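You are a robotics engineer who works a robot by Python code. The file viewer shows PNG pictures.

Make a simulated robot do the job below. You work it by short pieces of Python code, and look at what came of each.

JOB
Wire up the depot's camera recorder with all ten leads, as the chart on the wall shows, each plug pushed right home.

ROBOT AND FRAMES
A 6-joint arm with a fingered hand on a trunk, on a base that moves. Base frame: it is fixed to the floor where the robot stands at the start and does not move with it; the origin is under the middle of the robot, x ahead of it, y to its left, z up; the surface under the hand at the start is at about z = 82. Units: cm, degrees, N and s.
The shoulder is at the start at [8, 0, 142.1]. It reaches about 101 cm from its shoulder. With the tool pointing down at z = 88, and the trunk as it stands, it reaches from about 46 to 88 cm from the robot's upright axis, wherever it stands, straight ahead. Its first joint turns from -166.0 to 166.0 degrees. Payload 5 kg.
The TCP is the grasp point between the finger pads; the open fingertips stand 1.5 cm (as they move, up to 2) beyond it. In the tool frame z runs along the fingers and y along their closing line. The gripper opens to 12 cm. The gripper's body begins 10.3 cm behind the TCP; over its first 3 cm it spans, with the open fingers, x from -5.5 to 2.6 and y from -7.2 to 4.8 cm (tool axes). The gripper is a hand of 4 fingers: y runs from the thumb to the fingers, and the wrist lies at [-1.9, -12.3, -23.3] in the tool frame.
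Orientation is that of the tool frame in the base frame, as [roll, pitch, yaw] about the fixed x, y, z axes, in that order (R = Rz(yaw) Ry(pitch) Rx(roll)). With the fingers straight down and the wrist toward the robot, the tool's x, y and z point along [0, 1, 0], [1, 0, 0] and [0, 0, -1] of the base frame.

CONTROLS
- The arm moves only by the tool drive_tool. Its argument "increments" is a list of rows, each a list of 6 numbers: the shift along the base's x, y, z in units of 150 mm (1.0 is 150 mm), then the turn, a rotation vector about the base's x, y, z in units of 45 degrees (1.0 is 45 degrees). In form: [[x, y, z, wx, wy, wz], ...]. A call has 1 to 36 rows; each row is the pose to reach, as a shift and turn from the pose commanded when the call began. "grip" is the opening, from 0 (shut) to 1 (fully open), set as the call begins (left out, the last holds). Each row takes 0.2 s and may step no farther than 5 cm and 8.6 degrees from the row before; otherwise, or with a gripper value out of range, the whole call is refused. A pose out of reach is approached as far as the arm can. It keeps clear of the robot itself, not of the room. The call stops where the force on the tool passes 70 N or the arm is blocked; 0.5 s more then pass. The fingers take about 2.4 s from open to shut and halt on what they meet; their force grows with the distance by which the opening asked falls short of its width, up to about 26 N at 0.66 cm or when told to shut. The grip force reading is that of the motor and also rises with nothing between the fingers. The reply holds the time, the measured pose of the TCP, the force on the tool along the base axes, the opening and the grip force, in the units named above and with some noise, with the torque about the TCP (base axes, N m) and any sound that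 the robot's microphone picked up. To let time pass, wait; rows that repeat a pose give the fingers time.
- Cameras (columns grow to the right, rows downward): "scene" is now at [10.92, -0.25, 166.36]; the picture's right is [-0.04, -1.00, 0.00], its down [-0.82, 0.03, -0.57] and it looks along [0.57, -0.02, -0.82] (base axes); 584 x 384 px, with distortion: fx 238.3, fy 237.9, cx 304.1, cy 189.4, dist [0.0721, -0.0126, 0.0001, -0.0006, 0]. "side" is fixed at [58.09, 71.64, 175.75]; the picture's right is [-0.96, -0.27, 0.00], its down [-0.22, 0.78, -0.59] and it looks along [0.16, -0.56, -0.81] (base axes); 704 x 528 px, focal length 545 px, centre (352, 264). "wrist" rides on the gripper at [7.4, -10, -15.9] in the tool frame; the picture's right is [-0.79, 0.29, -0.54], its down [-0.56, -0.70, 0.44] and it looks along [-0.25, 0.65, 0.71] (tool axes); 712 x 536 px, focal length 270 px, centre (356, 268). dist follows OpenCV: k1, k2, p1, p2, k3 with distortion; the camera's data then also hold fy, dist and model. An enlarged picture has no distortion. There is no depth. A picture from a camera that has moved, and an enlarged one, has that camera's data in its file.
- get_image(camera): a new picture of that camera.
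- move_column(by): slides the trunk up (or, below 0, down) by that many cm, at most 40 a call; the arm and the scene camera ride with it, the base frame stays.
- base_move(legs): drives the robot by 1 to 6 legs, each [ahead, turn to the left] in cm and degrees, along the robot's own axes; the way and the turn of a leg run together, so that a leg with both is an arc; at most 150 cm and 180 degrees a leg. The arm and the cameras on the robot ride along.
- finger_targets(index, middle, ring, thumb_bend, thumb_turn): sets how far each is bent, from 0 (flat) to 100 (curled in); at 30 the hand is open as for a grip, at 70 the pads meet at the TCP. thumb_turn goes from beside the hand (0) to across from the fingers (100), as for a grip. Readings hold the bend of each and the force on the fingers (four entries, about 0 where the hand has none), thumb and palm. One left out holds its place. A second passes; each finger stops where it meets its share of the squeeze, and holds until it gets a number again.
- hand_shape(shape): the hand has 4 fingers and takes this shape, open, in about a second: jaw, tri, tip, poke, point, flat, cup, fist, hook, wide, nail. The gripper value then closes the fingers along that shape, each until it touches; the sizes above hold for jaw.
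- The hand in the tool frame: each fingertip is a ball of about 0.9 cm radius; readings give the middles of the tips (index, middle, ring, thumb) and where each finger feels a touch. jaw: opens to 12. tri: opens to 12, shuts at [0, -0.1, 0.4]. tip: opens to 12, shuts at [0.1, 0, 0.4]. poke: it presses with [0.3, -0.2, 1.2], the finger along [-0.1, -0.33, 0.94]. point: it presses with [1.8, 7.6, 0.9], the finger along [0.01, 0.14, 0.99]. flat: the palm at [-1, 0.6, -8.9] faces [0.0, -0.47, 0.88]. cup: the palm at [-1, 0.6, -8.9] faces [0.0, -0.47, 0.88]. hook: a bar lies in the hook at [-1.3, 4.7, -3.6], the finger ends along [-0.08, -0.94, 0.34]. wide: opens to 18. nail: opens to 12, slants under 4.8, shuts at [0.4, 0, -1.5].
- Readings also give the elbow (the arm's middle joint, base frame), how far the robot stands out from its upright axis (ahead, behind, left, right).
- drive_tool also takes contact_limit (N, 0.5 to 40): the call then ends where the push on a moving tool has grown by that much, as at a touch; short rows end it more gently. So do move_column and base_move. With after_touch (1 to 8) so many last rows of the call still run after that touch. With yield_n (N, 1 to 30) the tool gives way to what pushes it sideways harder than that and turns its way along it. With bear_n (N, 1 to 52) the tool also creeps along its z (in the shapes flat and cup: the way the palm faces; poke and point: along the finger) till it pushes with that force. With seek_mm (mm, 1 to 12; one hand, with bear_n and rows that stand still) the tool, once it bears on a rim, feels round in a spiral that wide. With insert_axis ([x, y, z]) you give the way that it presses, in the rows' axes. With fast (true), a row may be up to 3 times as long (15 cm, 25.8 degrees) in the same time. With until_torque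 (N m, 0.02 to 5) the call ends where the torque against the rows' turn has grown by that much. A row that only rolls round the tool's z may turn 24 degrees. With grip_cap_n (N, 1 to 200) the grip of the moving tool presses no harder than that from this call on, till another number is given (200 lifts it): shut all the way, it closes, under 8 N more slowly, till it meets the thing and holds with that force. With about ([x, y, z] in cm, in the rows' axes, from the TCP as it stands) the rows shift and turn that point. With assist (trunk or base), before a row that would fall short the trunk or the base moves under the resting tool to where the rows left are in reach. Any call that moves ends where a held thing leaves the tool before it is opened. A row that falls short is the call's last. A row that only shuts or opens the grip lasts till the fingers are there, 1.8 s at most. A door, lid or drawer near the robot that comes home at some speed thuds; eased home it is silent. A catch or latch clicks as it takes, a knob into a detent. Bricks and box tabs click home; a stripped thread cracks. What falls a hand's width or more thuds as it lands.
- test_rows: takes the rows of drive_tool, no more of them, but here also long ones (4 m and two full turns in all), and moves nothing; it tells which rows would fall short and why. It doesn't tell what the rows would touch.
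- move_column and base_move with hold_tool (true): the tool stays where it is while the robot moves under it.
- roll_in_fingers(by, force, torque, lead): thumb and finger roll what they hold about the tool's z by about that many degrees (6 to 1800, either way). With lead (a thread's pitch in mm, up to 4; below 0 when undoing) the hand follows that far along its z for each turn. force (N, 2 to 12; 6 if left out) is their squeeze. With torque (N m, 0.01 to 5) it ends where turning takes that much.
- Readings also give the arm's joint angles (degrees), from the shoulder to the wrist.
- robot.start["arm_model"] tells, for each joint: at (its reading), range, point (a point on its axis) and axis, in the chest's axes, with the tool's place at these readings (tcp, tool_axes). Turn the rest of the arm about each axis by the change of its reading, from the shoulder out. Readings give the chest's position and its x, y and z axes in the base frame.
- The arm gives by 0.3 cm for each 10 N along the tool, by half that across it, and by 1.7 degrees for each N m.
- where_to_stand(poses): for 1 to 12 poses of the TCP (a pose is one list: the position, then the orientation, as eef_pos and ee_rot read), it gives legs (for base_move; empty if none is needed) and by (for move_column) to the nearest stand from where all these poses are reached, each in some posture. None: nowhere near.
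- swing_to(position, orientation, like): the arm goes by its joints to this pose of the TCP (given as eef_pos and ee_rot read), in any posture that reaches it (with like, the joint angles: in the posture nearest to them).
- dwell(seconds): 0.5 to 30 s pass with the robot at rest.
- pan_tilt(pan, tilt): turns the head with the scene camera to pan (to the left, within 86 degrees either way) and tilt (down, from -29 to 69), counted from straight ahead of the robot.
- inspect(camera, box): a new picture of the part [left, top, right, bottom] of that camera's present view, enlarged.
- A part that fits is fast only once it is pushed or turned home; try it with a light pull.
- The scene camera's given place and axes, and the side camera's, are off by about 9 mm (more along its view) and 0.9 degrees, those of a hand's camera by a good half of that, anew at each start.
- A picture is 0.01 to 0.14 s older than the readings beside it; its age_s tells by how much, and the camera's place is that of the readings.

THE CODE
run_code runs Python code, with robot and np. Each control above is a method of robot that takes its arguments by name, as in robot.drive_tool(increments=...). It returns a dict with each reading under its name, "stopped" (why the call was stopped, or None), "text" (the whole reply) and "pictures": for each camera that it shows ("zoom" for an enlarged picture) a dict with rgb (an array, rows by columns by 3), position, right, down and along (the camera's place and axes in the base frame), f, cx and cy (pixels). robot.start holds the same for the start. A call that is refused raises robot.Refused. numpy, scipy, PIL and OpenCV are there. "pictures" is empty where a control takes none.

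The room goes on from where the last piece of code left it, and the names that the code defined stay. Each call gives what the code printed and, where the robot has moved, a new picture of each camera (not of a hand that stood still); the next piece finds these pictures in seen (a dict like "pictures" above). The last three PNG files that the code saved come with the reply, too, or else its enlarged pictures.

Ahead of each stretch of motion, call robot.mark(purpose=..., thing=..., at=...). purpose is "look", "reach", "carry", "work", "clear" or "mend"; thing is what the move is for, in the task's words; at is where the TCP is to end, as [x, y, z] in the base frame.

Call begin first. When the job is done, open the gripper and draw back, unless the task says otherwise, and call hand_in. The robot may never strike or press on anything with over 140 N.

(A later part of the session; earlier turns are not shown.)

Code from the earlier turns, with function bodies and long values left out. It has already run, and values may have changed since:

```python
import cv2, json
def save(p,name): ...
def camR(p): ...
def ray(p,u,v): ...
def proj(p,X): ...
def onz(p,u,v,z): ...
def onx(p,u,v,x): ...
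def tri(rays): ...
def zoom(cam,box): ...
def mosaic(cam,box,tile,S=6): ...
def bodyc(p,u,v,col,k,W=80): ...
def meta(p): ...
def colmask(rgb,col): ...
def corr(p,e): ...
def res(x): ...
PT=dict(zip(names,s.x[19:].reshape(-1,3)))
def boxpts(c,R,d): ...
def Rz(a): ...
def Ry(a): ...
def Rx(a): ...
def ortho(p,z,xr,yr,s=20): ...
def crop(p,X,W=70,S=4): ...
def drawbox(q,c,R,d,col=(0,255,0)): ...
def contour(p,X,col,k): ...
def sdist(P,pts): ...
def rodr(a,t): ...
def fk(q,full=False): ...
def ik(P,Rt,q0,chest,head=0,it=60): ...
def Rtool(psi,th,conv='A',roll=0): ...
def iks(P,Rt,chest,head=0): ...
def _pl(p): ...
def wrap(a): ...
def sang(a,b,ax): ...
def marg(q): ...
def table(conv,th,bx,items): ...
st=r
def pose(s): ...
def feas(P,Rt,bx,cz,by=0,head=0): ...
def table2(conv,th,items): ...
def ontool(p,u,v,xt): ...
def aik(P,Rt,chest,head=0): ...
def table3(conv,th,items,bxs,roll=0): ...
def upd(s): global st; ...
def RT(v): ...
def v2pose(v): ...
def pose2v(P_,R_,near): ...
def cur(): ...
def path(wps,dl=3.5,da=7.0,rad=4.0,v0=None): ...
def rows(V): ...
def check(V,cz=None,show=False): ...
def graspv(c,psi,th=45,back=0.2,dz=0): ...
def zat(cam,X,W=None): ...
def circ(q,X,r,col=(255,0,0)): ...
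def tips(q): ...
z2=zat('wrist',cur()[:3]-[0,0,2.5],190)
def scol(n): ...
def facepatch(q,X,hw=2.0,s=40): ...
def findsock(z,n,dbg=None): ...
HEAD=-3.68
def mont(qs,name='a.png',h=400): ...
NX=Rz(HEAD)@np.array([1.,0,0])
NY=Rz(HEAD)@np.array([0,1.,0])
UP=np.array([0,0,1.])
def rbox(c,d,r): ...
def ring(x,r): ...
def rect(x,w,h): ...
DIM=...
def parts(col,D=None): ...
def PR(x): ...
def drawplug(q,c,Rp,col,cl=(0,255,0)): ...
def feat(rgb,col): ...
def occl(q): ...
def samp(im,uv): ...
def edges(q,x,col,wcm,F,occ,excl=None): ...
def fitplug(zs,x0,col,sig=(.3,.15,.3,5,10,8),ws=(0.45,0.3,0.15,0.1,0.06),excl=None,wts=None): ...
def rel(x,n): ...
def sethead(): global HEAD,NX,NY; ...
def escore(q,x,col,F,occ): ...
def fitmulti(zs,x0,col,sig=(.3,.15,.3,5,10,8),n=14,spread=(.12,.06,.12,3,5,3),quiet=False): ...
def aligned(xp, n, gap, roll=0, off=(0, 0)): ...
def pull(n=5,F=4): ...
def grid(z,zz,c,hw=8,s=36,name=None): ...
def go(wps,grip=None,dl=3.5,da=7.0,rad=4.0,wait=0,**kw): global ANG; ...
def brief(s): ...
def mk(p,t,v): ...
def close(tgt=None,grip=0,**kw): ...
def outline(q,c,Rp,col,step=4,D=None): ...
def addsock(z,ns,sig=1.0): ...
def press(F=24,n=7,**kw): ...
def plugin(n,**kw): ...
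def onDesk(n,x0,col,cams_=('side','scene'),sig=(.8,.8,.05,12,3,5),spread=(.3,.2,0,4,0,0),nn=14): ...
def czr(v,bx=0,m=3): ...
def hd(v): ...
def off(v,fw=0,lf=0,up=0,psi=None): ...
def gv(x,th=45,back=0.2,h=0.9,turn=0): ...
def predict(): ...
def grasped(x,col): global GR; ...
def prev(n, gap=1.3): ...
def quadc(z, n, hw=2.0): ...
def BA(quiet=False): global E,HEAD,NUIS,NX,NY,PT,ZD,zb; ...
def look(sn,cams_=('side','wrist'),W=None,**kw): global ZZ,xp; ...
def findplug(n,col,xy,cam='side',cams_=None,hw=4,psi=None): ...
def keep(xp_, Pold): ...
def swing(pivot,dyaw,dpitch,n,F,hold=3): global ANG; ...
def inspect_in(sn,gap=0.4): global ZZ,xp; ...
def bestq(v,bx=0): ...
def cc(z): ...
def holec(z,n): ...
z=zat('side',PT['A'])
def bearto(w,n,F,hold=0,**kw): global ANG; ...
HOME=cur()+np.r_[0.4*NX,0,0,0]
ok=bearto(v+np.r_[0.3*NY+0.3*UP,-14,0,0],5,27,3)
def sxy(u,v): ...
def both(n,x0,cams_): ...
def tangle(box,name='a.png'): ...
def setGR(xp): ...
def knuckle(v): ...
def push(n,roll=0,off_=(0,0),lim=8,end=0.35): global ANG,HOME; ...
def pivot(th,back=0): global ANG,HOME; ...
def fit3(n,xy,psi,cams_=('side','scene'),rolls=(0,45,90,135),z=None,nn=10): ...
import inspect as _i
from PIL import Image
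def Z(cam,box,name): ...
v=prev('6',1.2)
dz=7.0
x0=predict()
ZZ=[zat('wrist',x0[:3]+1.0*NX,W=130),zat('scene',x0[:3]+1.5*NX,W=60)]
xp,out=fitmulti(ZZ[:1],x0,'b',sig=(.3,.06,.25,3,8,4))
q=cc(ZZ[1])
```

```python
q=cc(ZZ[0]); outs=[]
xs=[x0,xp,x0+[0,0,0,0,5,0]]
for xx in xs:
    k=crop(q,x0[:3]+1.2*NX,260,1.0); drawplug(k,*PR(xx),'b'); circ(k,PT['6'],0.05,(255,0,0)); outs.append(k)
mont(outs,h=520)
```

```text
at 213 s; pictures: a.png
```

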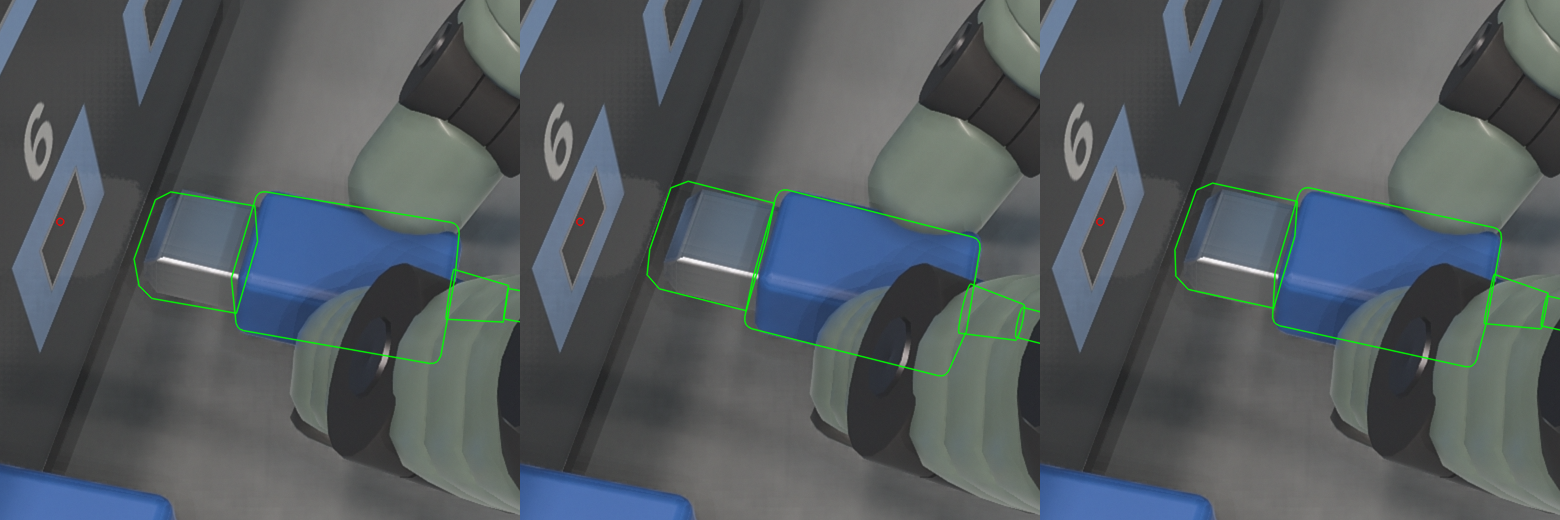

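```python
xp=np.array([80.70,17.24,85.77,-2.3,8.7,1.0]); rel(xp,'6')
print(aligned(xp,'6',0),czr(aligned(xp,'6',0)))
ok=push('6'); print(ok, st['finger forces'], st['fingertips'])
z=zat('wrist',PT['6']-1.5*NX,W=130); z2=zat('side',PT['6']-1.5*NX); mont([cc(z),cc(z2)],h=450)
```

```text
6 tip rel [-1.5   0.28  0.62] body front rel [-2.87  0.25  0.41] ang [1.4 8.7 1. ]
[  83.112   16.485   85.777 -189.461  -25.246    1.629] (106, 125)
unreachable [  82.172   16.545   85.777 -189.461  -25.246    1.629]
Traceback (most recent call last):
  File "code107", line 3, in <module>
    ok=push('6'); print(ok, st['finger forces'], st['fingertips'])
  File "code89", line 8, in push
    assert check(V); upd(robot.drive_tool(increments=rows(V),contact_limit=lim)); ANG=V[-1][3:]; brief(st)
           ~~~~~^^^
AssertionError
at 213 s; pictures: none, as the robot has not moved
```

```python
Pold=pose(st)
mk('carry','blue plug to recorder 6',aligned(xp,'6',0.5))
upd(robot.move_column(by=-6,hold_tool=True)); brief(st)
xp=keep(xp,Pold); rel(xp,'6')
ok=push('6'); print(ok, st['finger forces'], st['fingertips'])
z=zat('wrist',PT['6']-1.5*NX,W=130); z2=zat('side',PT['6']-1.5*NX); mont([cc(z),cc(z2)],h=450)
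```

```text
t 214.7 v [  80.27   16.9    85.81 -188.13  -33.8    -0.25] F [-0.3, -0.5, -0.3] w 0.81 gf 25.8 cz 122.77 stop  []
6 tip rel [-1.5   0.31  0.52] body front rel [-2.87  0.28  0.31] ang [1.4 8.7 1. ]
rows 8 margin 13.7 elbow z 100 max dq 7.0 end [-26.  62.  32. -45. -98. 128.]
t 216.7 v [  81.82   16.5    85.83 -189.59  -25.51    1.44] F [-2.3, 0.3, -0.8] w 0.8 gf 26.2 cz 122.79 stop stopped in row 8: the force on the tool changed by as much as was asked; the commanded pose now lies on the ro []
to home [-1.29 -0.07  0.06] knuckle room 7.38
False [25.4, 0.0, 0.0, 0.0, 25.2, 0.0] [[0.24, 1.22, 0.49], [-1.08, -0.31, -6.96], [-3.32, -0.47, -7.83], [-0.07, -1.58, 0.27]]
at 217 s; pictures: scene, wrist, side, a.png
```

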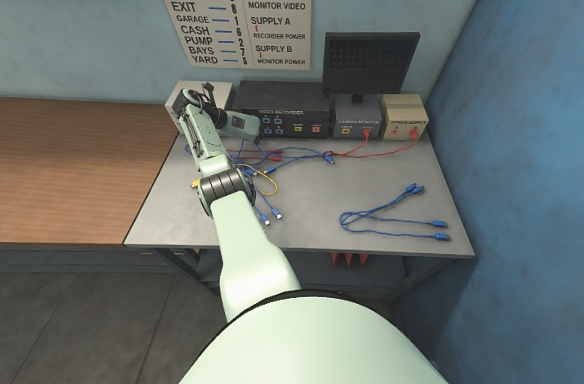

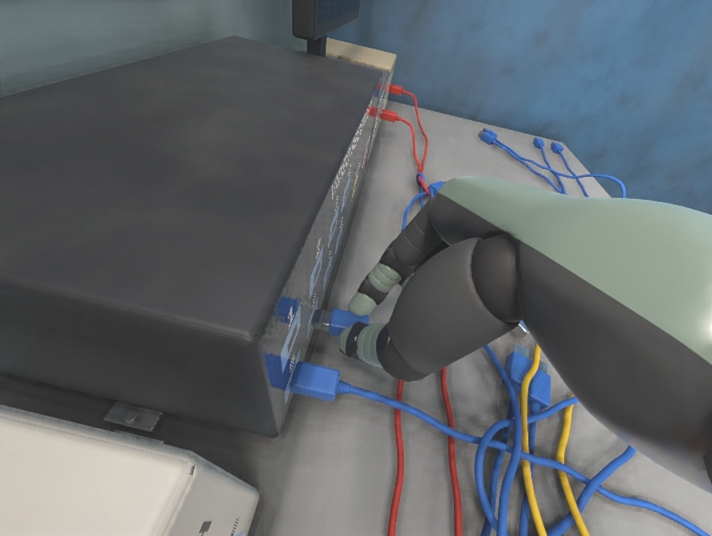

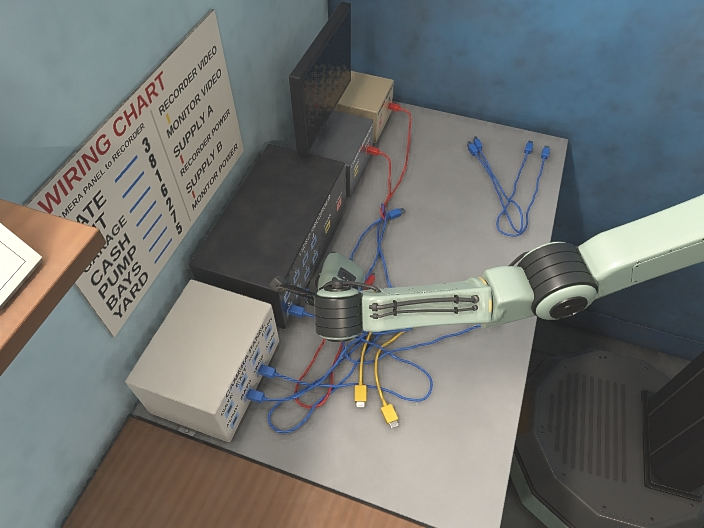

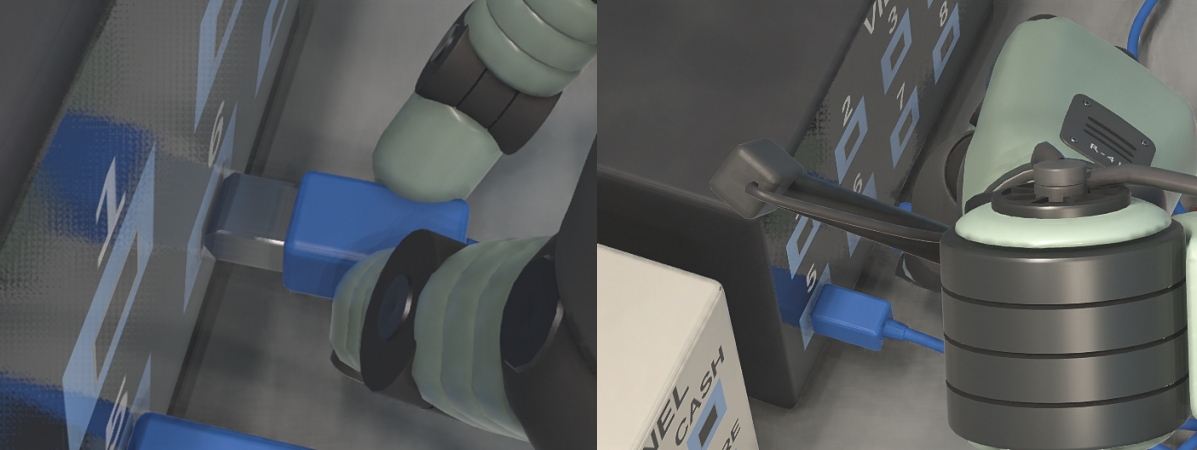

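```python
xk=np.r_[PT['6']-(1.4+1.33)*NX-0.07*NY+0.06*UP,HEAD,0,0]
z=zat('wrist',PT['6']-1.2*NX,W=110); q=cc(z)
k=crop(q,PT['6']-1.2*NX,250,1.3); k2=crop(q,PT['6']-1.2*NX,250,1.3); drawplug(k,*PR(xk),'b')
for a,b,c in [(0.55,0.42,(255,0,0)),(1.35,1.25,(255,255,0))]:
    P=np.array([PT['6']+sy*a*NY+sz*b*UP for sy,sz in [(1,1),(1,-1),(-1,-1),(-1,1)]]); cv2.polylines(k['rgb'],[np.round(proj(k,P)).astype(np.int32)],True,c,1)
mont([k,k2],h=650); print(DIM, q['position'], (PT['6']-q['position']))
```

```text
{'b': {'L': 2.8, 'W': 1.5, 'H': 1.3, 'nl': 1.38, 'nw': 1.17, 'nh': 0.85}, 'y': {'L': 2.8, 'W': 2.1, 'H': 1.0, 'nl': 0.95, 'nw': 1.4, 'nh': 0.45}, 'r': {'L': 2.8, 'W': 1.2, 'H': 1.2, 'nl': 0.95, 'nw': 0.55, 'nh': 0.55}} [ 83.297  27.289 102.838] [  1.63  -10.533 -17.265]
at 217 s; pictures: a.png
```

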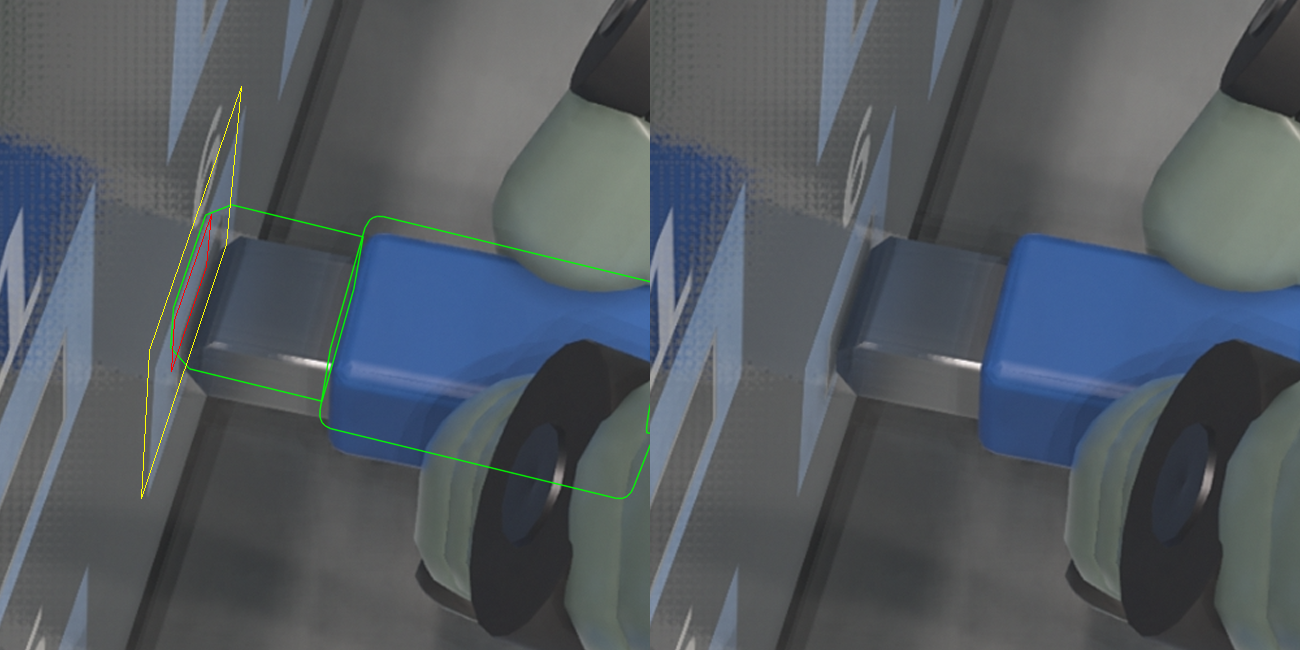

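```python
v=cur(); w=v.copy(); w[:3]+=-0.12*NY+0.15*UP
bearto(w,2,5,3)
print('to home',(Rz(HEAD).T@(cur()-HOME)[:3]).round(2))
z=zat('wrist',PT['6']-1.2*NX,W=110); q=cc(z); mont([crop(q,PT['6']-1.2*NX,250,1.3)],h=500)
```

```text
rows 5 margin 15.1 elbow z 105 max dq 0.0 end [ -26.   59.   38.  -46. -100.  126.]
t 218.2 v [  81.81   16.38   85.93 -189.58  -25.21    1.45] F [-4.1, -0.5, 0.3] w 0.8 gf 26.4 cz 122.79 stop  ['mean force: [-4.22, 0.5, -0.12]']
[0.24, 1.22, 0.49] [-0.11, -1.62, 0.32] [25.2, 0.0, 0.0, 0.0, 25.4, 0.0] [0.01, 0.04, 0.01]
to home [-1.29 -0.19  0.16]
at 218 s; pictures: scene, wrist, side, a.png
```

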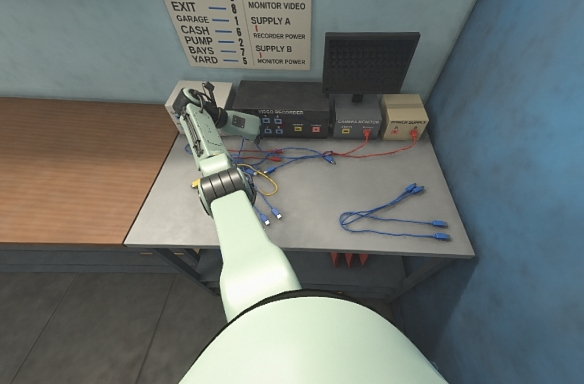

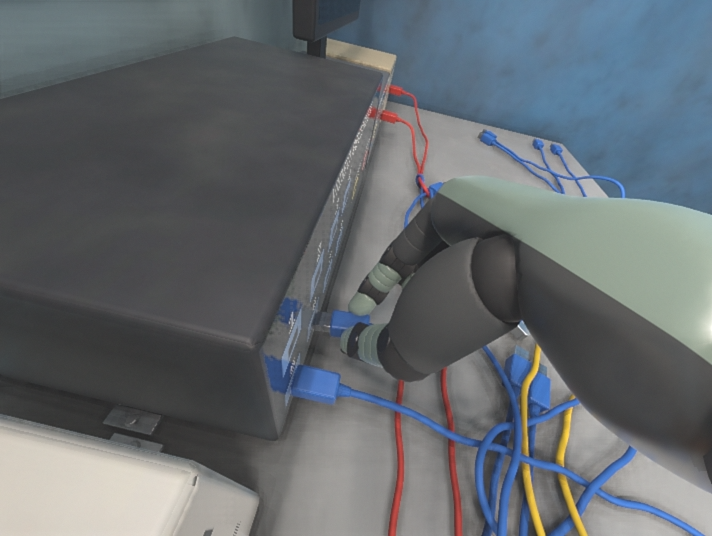

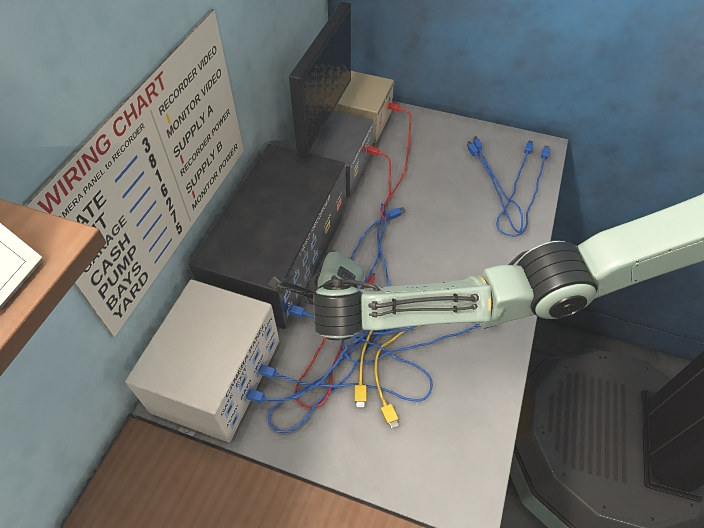

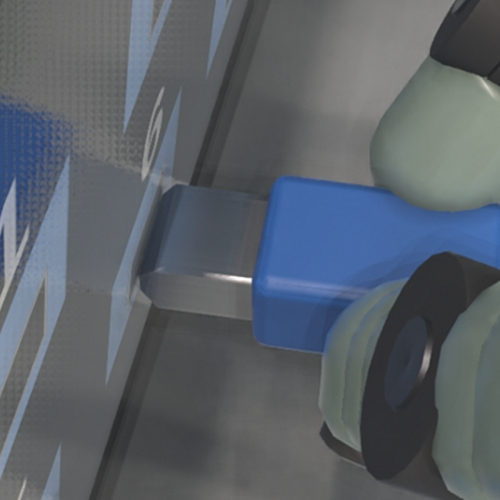

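```python
x0=np.r_[PT['6']-(1.4+1.33)*NX-0.15*NY+0.0*UP,HEAD,-10,0]
ZZ=[zat('wrist',PT['6']-2.2*NX,W=110),zat('side',PT['6']-1.5*NX)]
xx,out=fitmulti(ZZ[:1],x0,'b',sig=(.15,.1,.3,3,12,3),n=24,spread=(.1,.06,.2,2,8,2)); rel(xx,'6')
q=cc(ZZ[0]); k=crop(q,PT['6']-2*NX,280,1.1); drawplug(k,*PR(xx),'b')
q2=cc(ZZ[1]); k2=crop(q2,PT['6']-2*NX,200,1.5); drawplug(k2,*PR(xx),'b')
mont([k,k2],h=600); print(predict())
```

```text
plug [82.18 16.71 85.39 -1.62 -8.5   2.53] sd [0.01 0.07 0.11 0.85 1.29 1.69] [121] scores [88, 88, 88, 88, 88]
6 tip rel [ 0.01 -0.13 -0.59] body front rel [-1.36 -0.18 -0.39] ang [ 2.  -8.5  2.5]
[82.296 16.558 85.641 -1.982 -8.647 -1.355]
at 218 s; pictures: a.png
```

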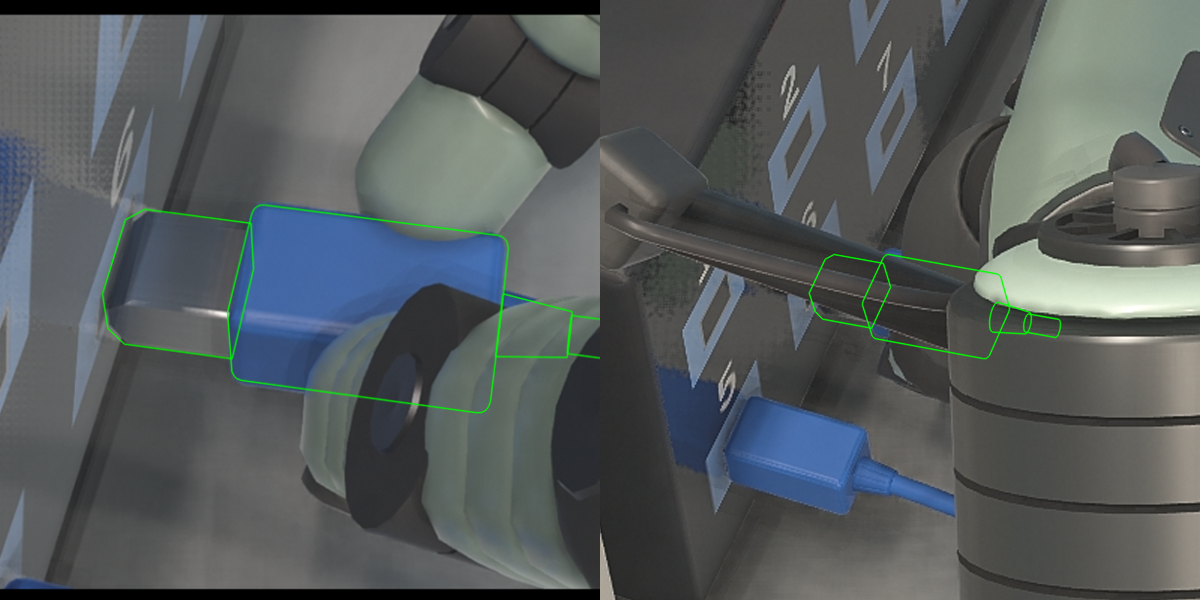

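```python
xp=xx.copy(); xp[:3]=0.7*xx[:3]+0.3*np.r_[xx[0],predict()[1:3]]; xp[5]=0.5
Pold=pose(st); a=aligned(xp,'6',1.38+0.4)
mk('mend','line up plug with recorder 6',a)
v=cur(); b=v.copy(); b[:3]-=0.4*NX
V=np.vstack([[b],np.linspace(b,a,3)[1:]]); check(V)
upd(robot.drive_tool(increments=rows(V))); ANG=V[-1][3:]; brief(st)
x0=keep(xp,Pold); rel(x0,'6')
ZZ=[zat('wrist',x0[:3]+0.6*NX,W=110),zat('side',PT['6']-1.5*NX)]
xx,out=fitmulti(ZZ[:1],x0,'b',sig=(.15,.06,.15,2,10,2),n=16,spread=(.1,.06,.1,2,6,2)); rel(xx,'6')
q=cc(ZZ[0]); k=crop(q,PT['6']-2*NX,280,1.1); drawplug(k,*PR(xx),'b')
q2=cc(ZZ[1]); k2=crop(q2,PT['6']-2*NX,200,1.5); drawplug(k2,*PR(xx),'b')
mont([k,k2],h=600); print(predict())
```

```text
rows 3 margin 14.1 elbow z 102 max dq 4.0 end [ -27.   54.   47.  -50. -100.  131.]
t 219.2 v [  81.5    16.63   85.86 -191.69  -33.8     0.58] F [0.4, 0.6, -0.5] w 0.8 gf 25.7 cz 122.85 stop  []
6 tip rel [-0.2  -0.05 -0.12] body front rel [-1.58 -0.05 -0.13] ang [0.1 0.1 0.2]
plug [82.   17.26 86.01 -2.87  6.53 -0.71] sd [0.02 0.06 0.09 1.32 2.24 1.03] [115] scores [59, 58, 58, 58, 58]
6 tip rel [-0.19  0.35  0.76] body front rel [-1.56  0.33  0.6 ] ang [ 0.8  6.5 -0.7]
[82.111 16.759 85.738 -4.093  0.142  0.067]
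at 219 s; pictures: scene, wrist, side, a.png
```

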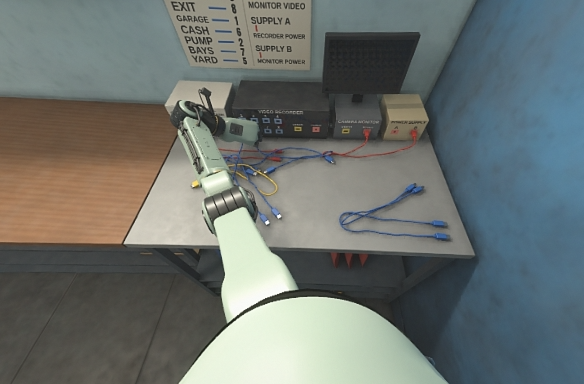

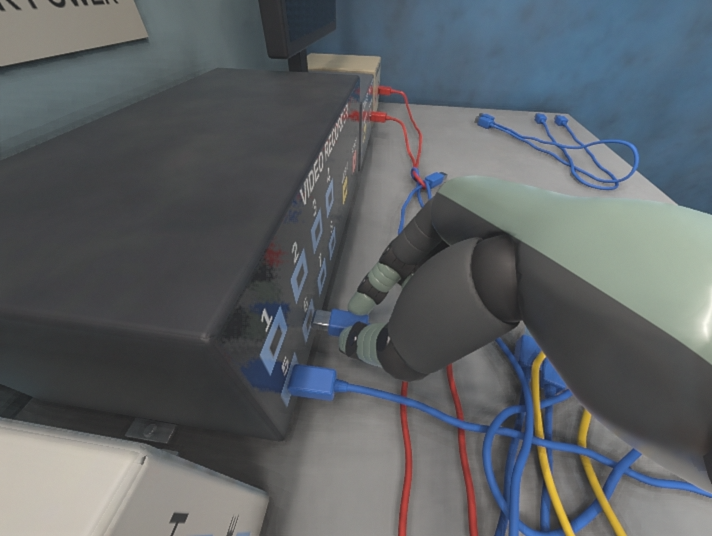

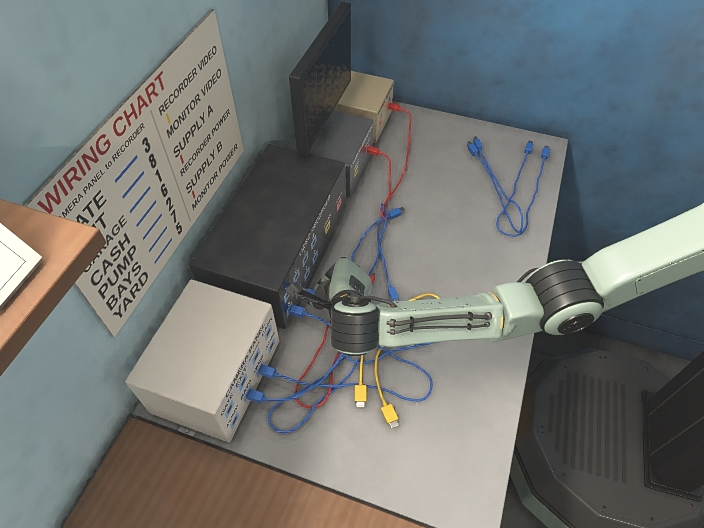

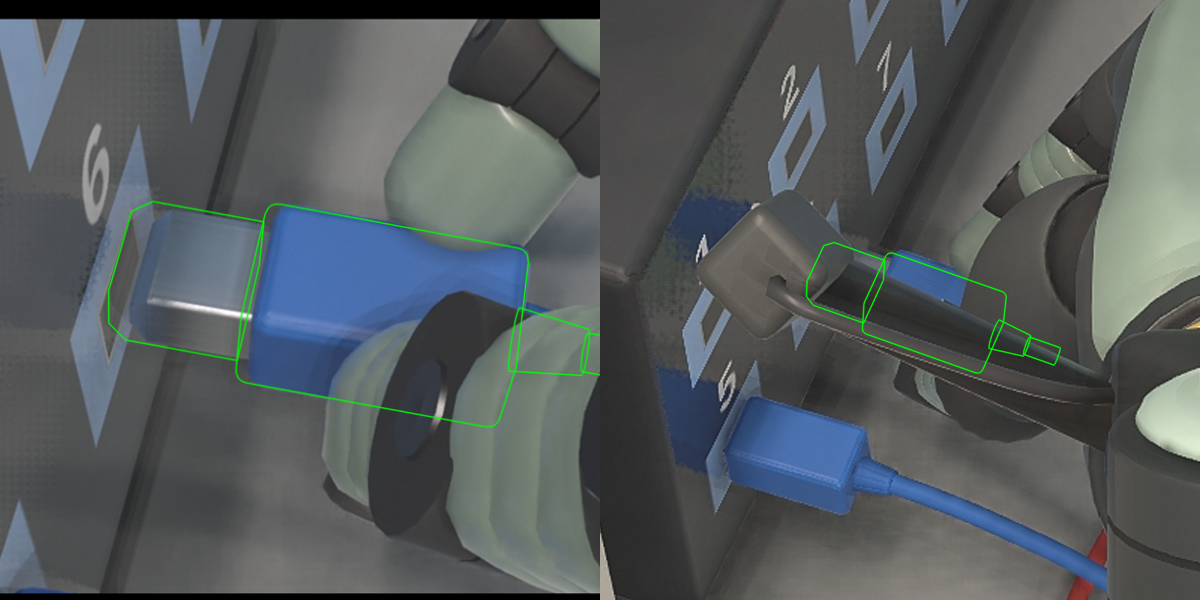

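```python
src=_i.getsource(edges).replace("np.maximum(fi,fo)<0.06","np.maximum(fi,fo)<(0.105 if col=='b' else 0.06)").replace("(fi>0.09)","(fi>(0.14 if col=='b' else 0.09))")
open('/tmp/e_.py','w').write(src); exec(compile(src,'/tmp/e_.py','exec'),globals())
xx,out=fitmulti(ZZ[:1],x0,'b',sig=(.15,.06,.15,2,6,2),n=16,spread=(.1,.06,.1,2,4,2)); rel(xx,'6')
q=cc(ZZ[0]); k=crop(q,PT['6']-2*NX,280,1.1); drawplug(k,*PR(xx),'b'); k2=crop(q,PT['6']-2*NX,280,1.1); drawplug(k2,*PR(x0),'b')
mont([k,k2],h=600)
```

```text
plug [81.97 16.92 85.49 -1.98  6.17 -0.66] sd [0.01 0.04 0.07 0.94 1.43 1.02] [124] scores [79, 65, 64, 64, 64]
6 tip rel [-0.2   0.05  0.21] body front rel [-1.57  0.01  0.07] ang [ 1.7  6.2 -0.7]
at 219 s; pictures: a.png
```

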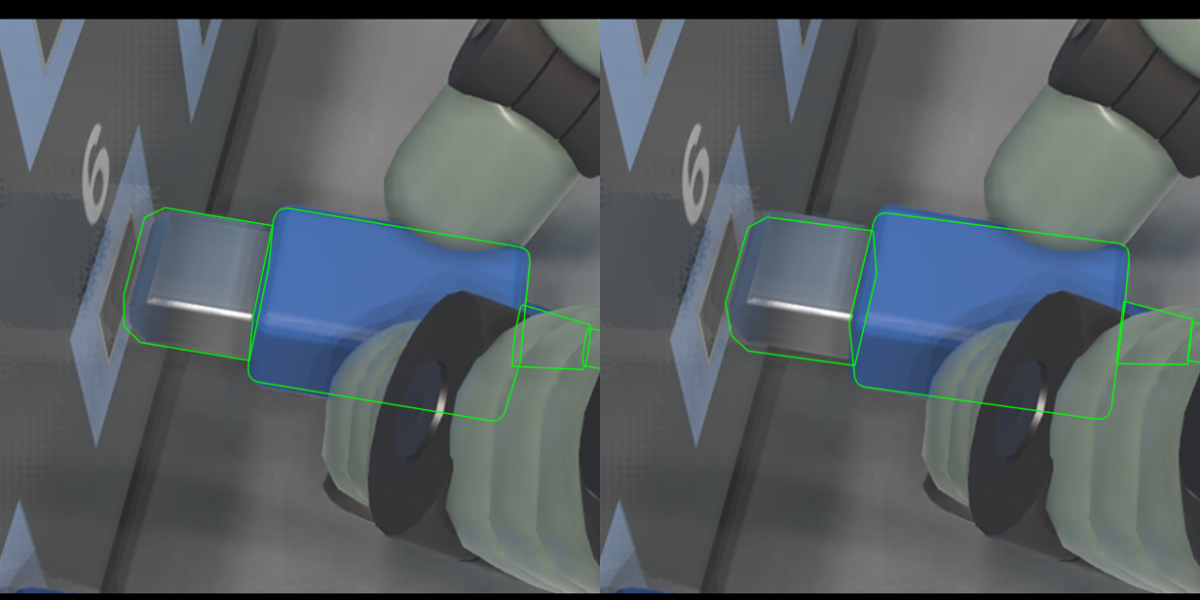

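```python
src=_i.getsource(escore).replace("np.maximum(fi,fo)<0.06","np.maximum(fi,fo)<(0.105 if col=='b' else 0.06)"); open('/tmp/e2_.py','w').write(src); exec(compile(src,'/tmp/e2_.py','exec'),globals())
xp=(xx+x0)/2; rel(xp,'6')
HOME=aligned(xp,'6',0); print(HOME,cur())
v=cur(); b=v.copy(); b[:3]+=1.25*NX; HOME=v.copy(); HOME[:3]+=1.57*NX
mk('work','push plug home in 6',HOME)
V=np.linspace(v,b,6)[1:]; check(V); upd(robot.drive_tool(increments=rows(V),contact_limit=7)); brief(st)
print('to home',(Rz(HEAD).T@(cur()-HOME)[:3]).round(2))
z=zat('wrist',PT['6']-1.2*NX,W=110); q=cc(z); mont([crop(q,PT['6']-1.2*NX,250,1.3)],h=500)
```

```text
6 tip rel [-0.2   0.    0.05] body front rel [-1.58 -0.02 -0.03] ang [ 0.9  3.1 -0.3]
[  83.093   16.576   85.984 -192.508  -30.653    0.819] [  81.501   16.634   85.855 -191.689  -33.802    0.582]
rows 5 margin 16.3 elbow z 102 max dq 1.0 end [-27.  56.  41. -49. -97. 133.]
t 220.7 v [  82.52   16.67   85.84 -191.7   -33.5     0.75] F [-6.7, -0.5, 0.3] w 0.8 gf 26.2 cz 122.94 stop  []
to home [-0.56  0.1  -0.01]
at 221 s; pictures: scene, wrist, side, a.png
```

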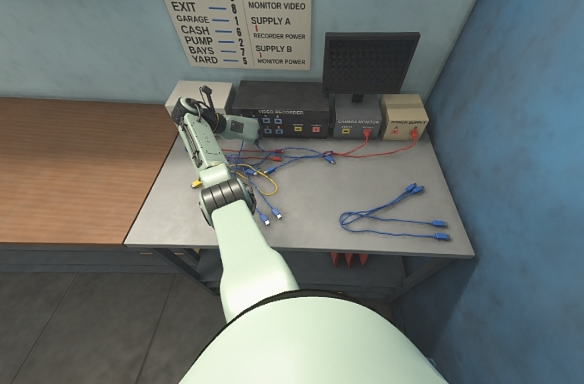

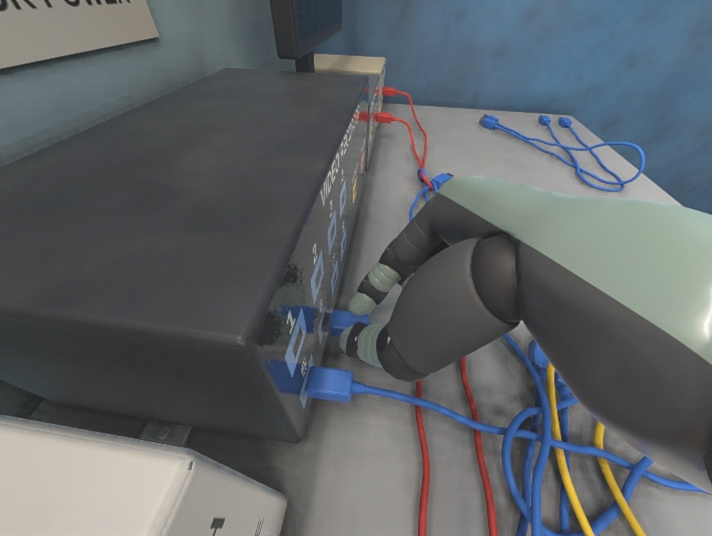

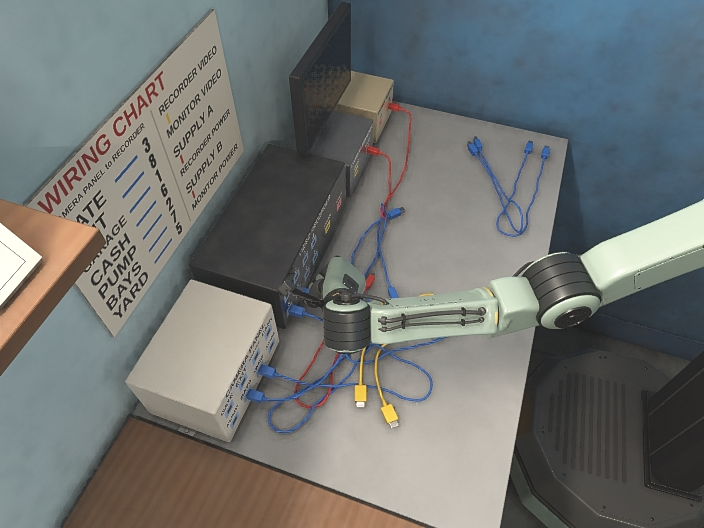

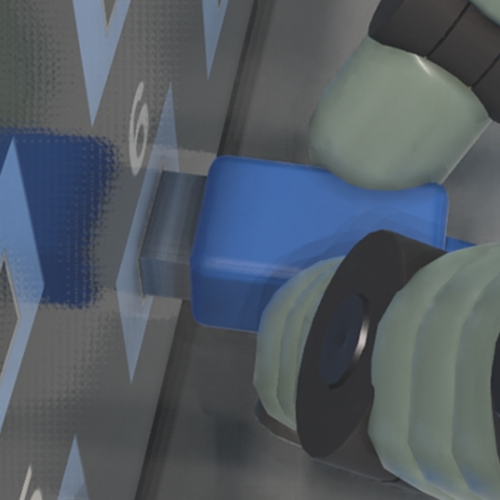

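```python
v=cur()
for th in (-45,-50,-56):
  for dy in (0,-8,-14):
    w=v.copy(); w[4]=th; w[3]+=dy; w[:3]+=0.7*NX+0.3*NY+0.3*UP; print(th,dy,czr(w),czr(w,m=1.2))
```

```text
-45 0 (114, 132) (114, 132)
-45 -8 (108, 124) (108, 124)
-45 -14 (106, 115) (106, 115)
-50 0 (116, 132) (116, 132)
-50 -8 (111, 125) (111, 125)
-50 -14 (106, 117) (106, 117)
-56 0 (118, 132) (118, 132)
-56 -8 (113, 125) (113, 125)
-56 -14 (108, 118) (108, 118)
at 221 s; pictures: none, as the robot has not moved
```

```python
pivot(-56,back=0.2)
v=cur(); w=v.copy(); w[:3]+=0.3*NY+0.3*UP; w[3]-=8
ok=bearto(w,5,27,3); print(ok)
z=zat('wrist',PT['6']-1.2*NX,W=110); z2=zat('side',PT['6']-1.2*NX); mont([crop(cc(z),PT['6']-1.2*NX,250,1.3),crop(cc(z2),PT['6']-1.2*NX,200,1.5)],h=500)
```

```text
rows 6 margin 18.1 elbow z 97 max dq 6.0 end [-30.  45.  53. -64. -88. 148.]
t 222.5 v [  82.58   16.67   85.92 -191.87  -56.51    0.77] F [1.4, 0.8, 0.9] w 0.99 gf 2.7 cz 122.82 stop  []
t 223.4 v [  82.56   16.66   85.91 -191.9   -56.51    0.66] F [0.8, -0.3, 0.0] w 0.65 gf 26.2 cz 122.82 stop  ['mean force: [0.95, -0.1, 0.81]']
[25.0, 0.1, 0.0, 0.0, 24.7, 0.1]
rows 8 margin 11.7 elbow z 98 max dq 5.0 end [-31.  54.  35. -64. -93. 160.]
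t 225.4 v [  83.7    17.08   86.26 -200.25  -56.31    0.83] F [-22.3, -2.6, 2.9] w 0.59 gf 26.2 cz 122.77 stop  ['mean force: [-21.21, -2.45, 1.36]', 'heard: snap']
[0.16, 1.41, 0.58] [-0.52, -1.24, 0.24] [30.0, 0.0, 0.0, 0.1, 26.0, 0.0] [0.05, 0.05, -0.1]
True
at 225 s; pictures: scene, wrist, side, a.png
```

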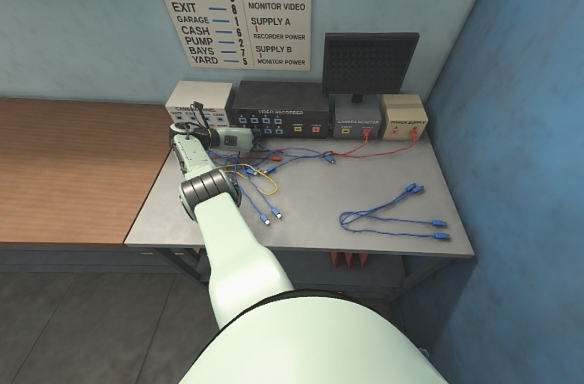

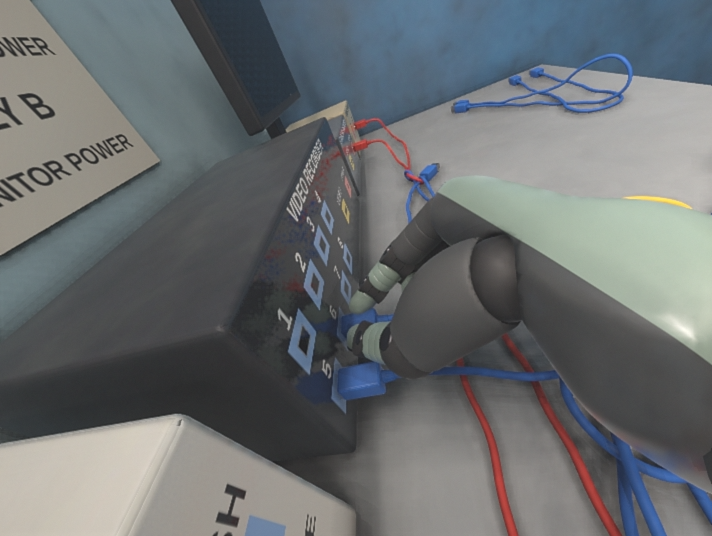

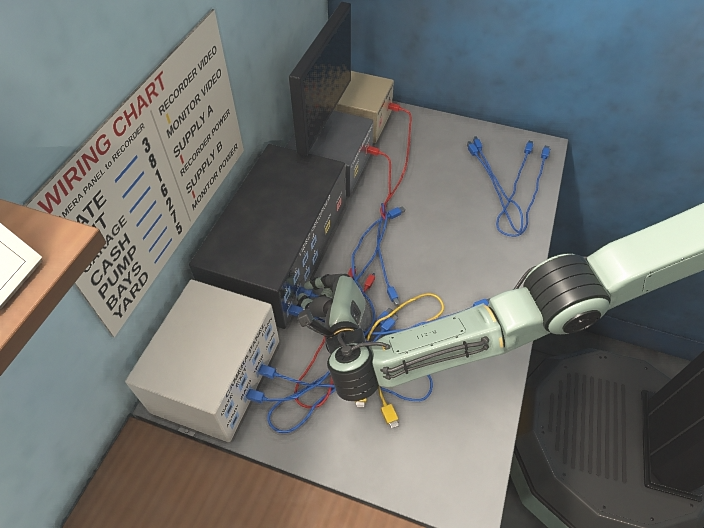

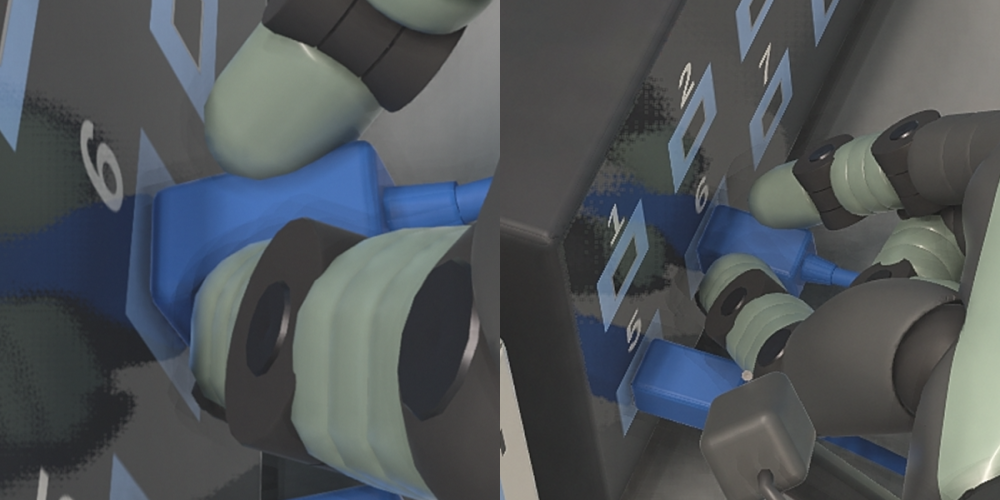

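```python
robot.mark(purpose='work',thing='light pull on plug in 6',at=st['eef_pos']); pull(5,3)
K=np.array([72,-11,82.6])
a=zat('side',K,W=80); b=zat('scene',K,W=70); c=zat('wrist',K,W=90)
for z,n in zip((a,b,c),'123'): save(cc(z),f'/tmp/z{n}.png') if False else Image.fromarray(np.asarray(z['rgb']).astype(np.uint8)).save(f'/tmp/z{n}.png')
```

```text
t 226.7 v [  83.34   16.79   86.21 -199.63  -56.5     0.55] F [5.0, -0.5, -1.7] w 0.5 gf 26.1 cz 122.78 stop  ['mean force: [0.05, -0.83, 0.4]']
pull adv [-0.34 -0.32 -0.05]
at 227 s; pictures: scene, wrist, side, z1.png, z2.png, z3.png
```

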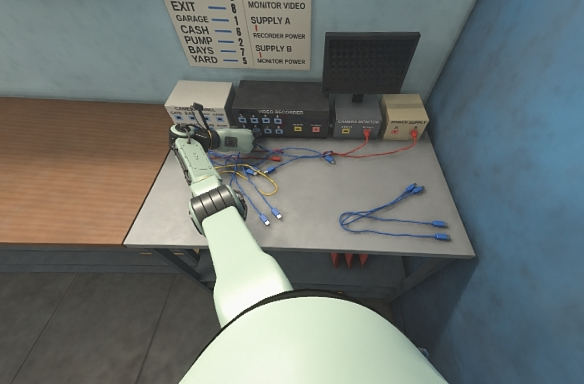

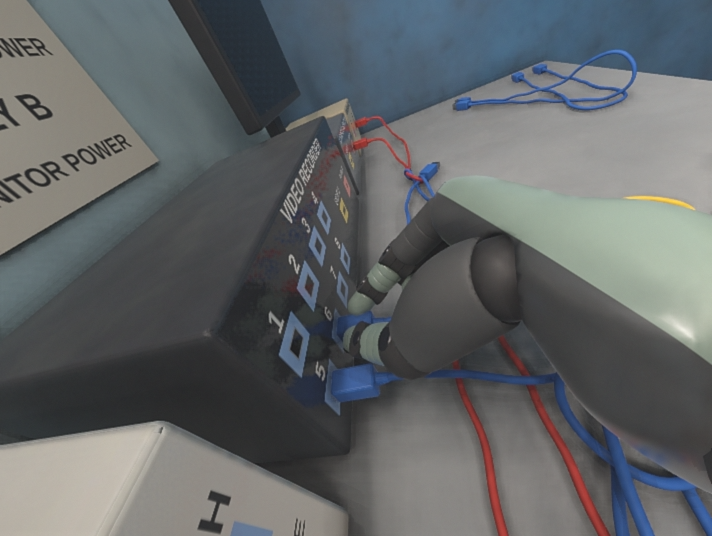

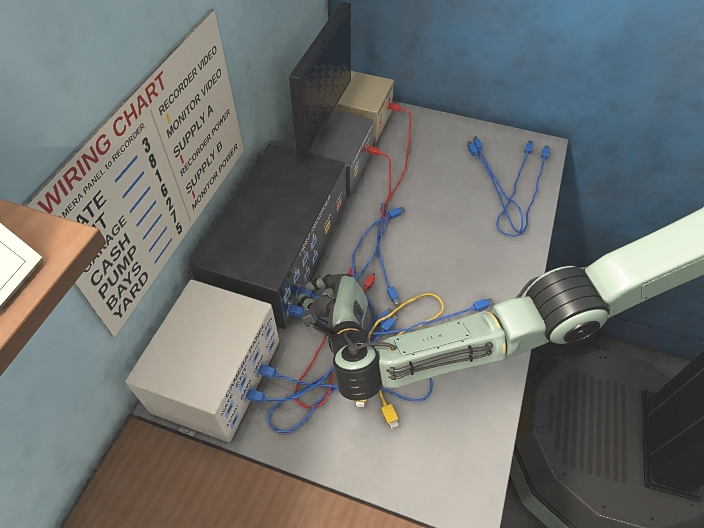

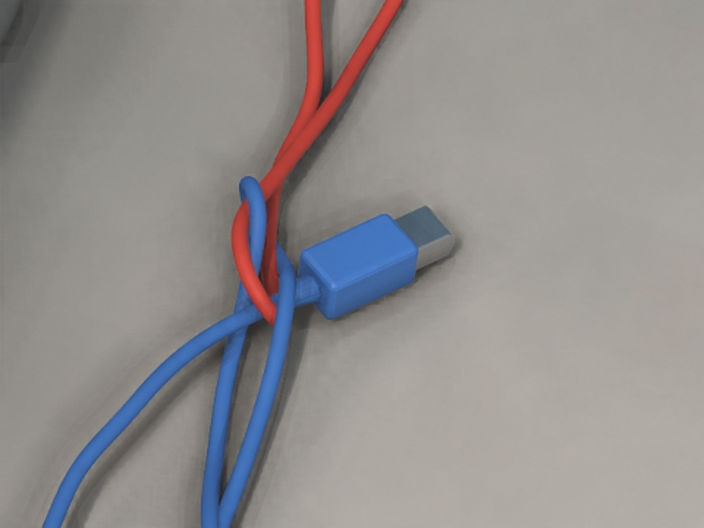

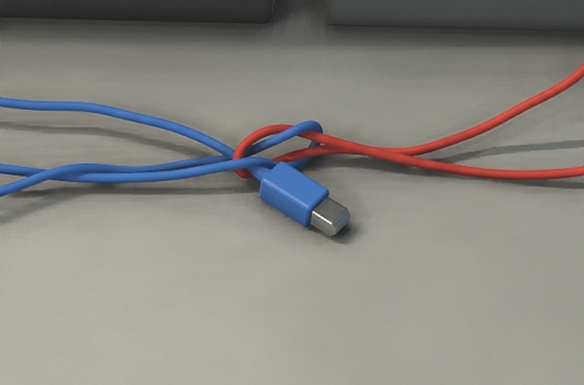

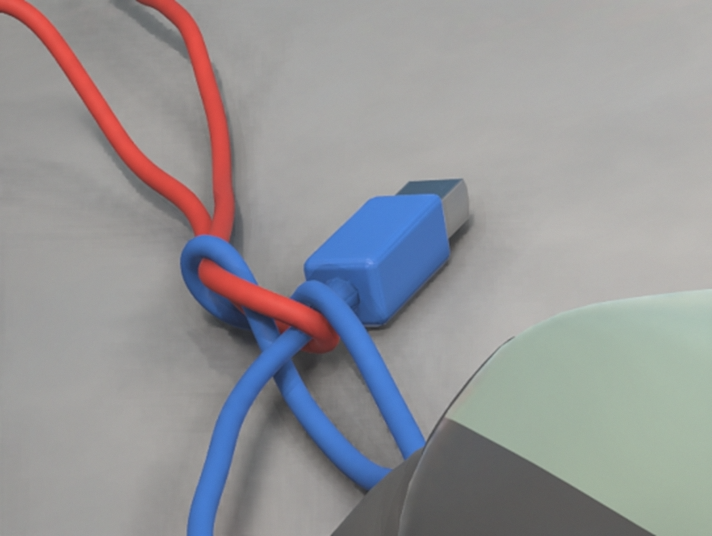

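```python
a=zat('side',K,W=50); b=zat('scene',K,W=45); c=zat('wrist',K+[0,0,0.3],W=55)
KA,KB,KC=cc(a),cc(b),cc(c)
for z,n in zip((KA,KB,KC),'123'): Image.fromarray(np.asarray(z['rgb']).astype(np.uint8)).save(f'/tmp/z{n}.png')
```

```text
at 227 s; pictures: z1.png, z2.png, z3.png
```

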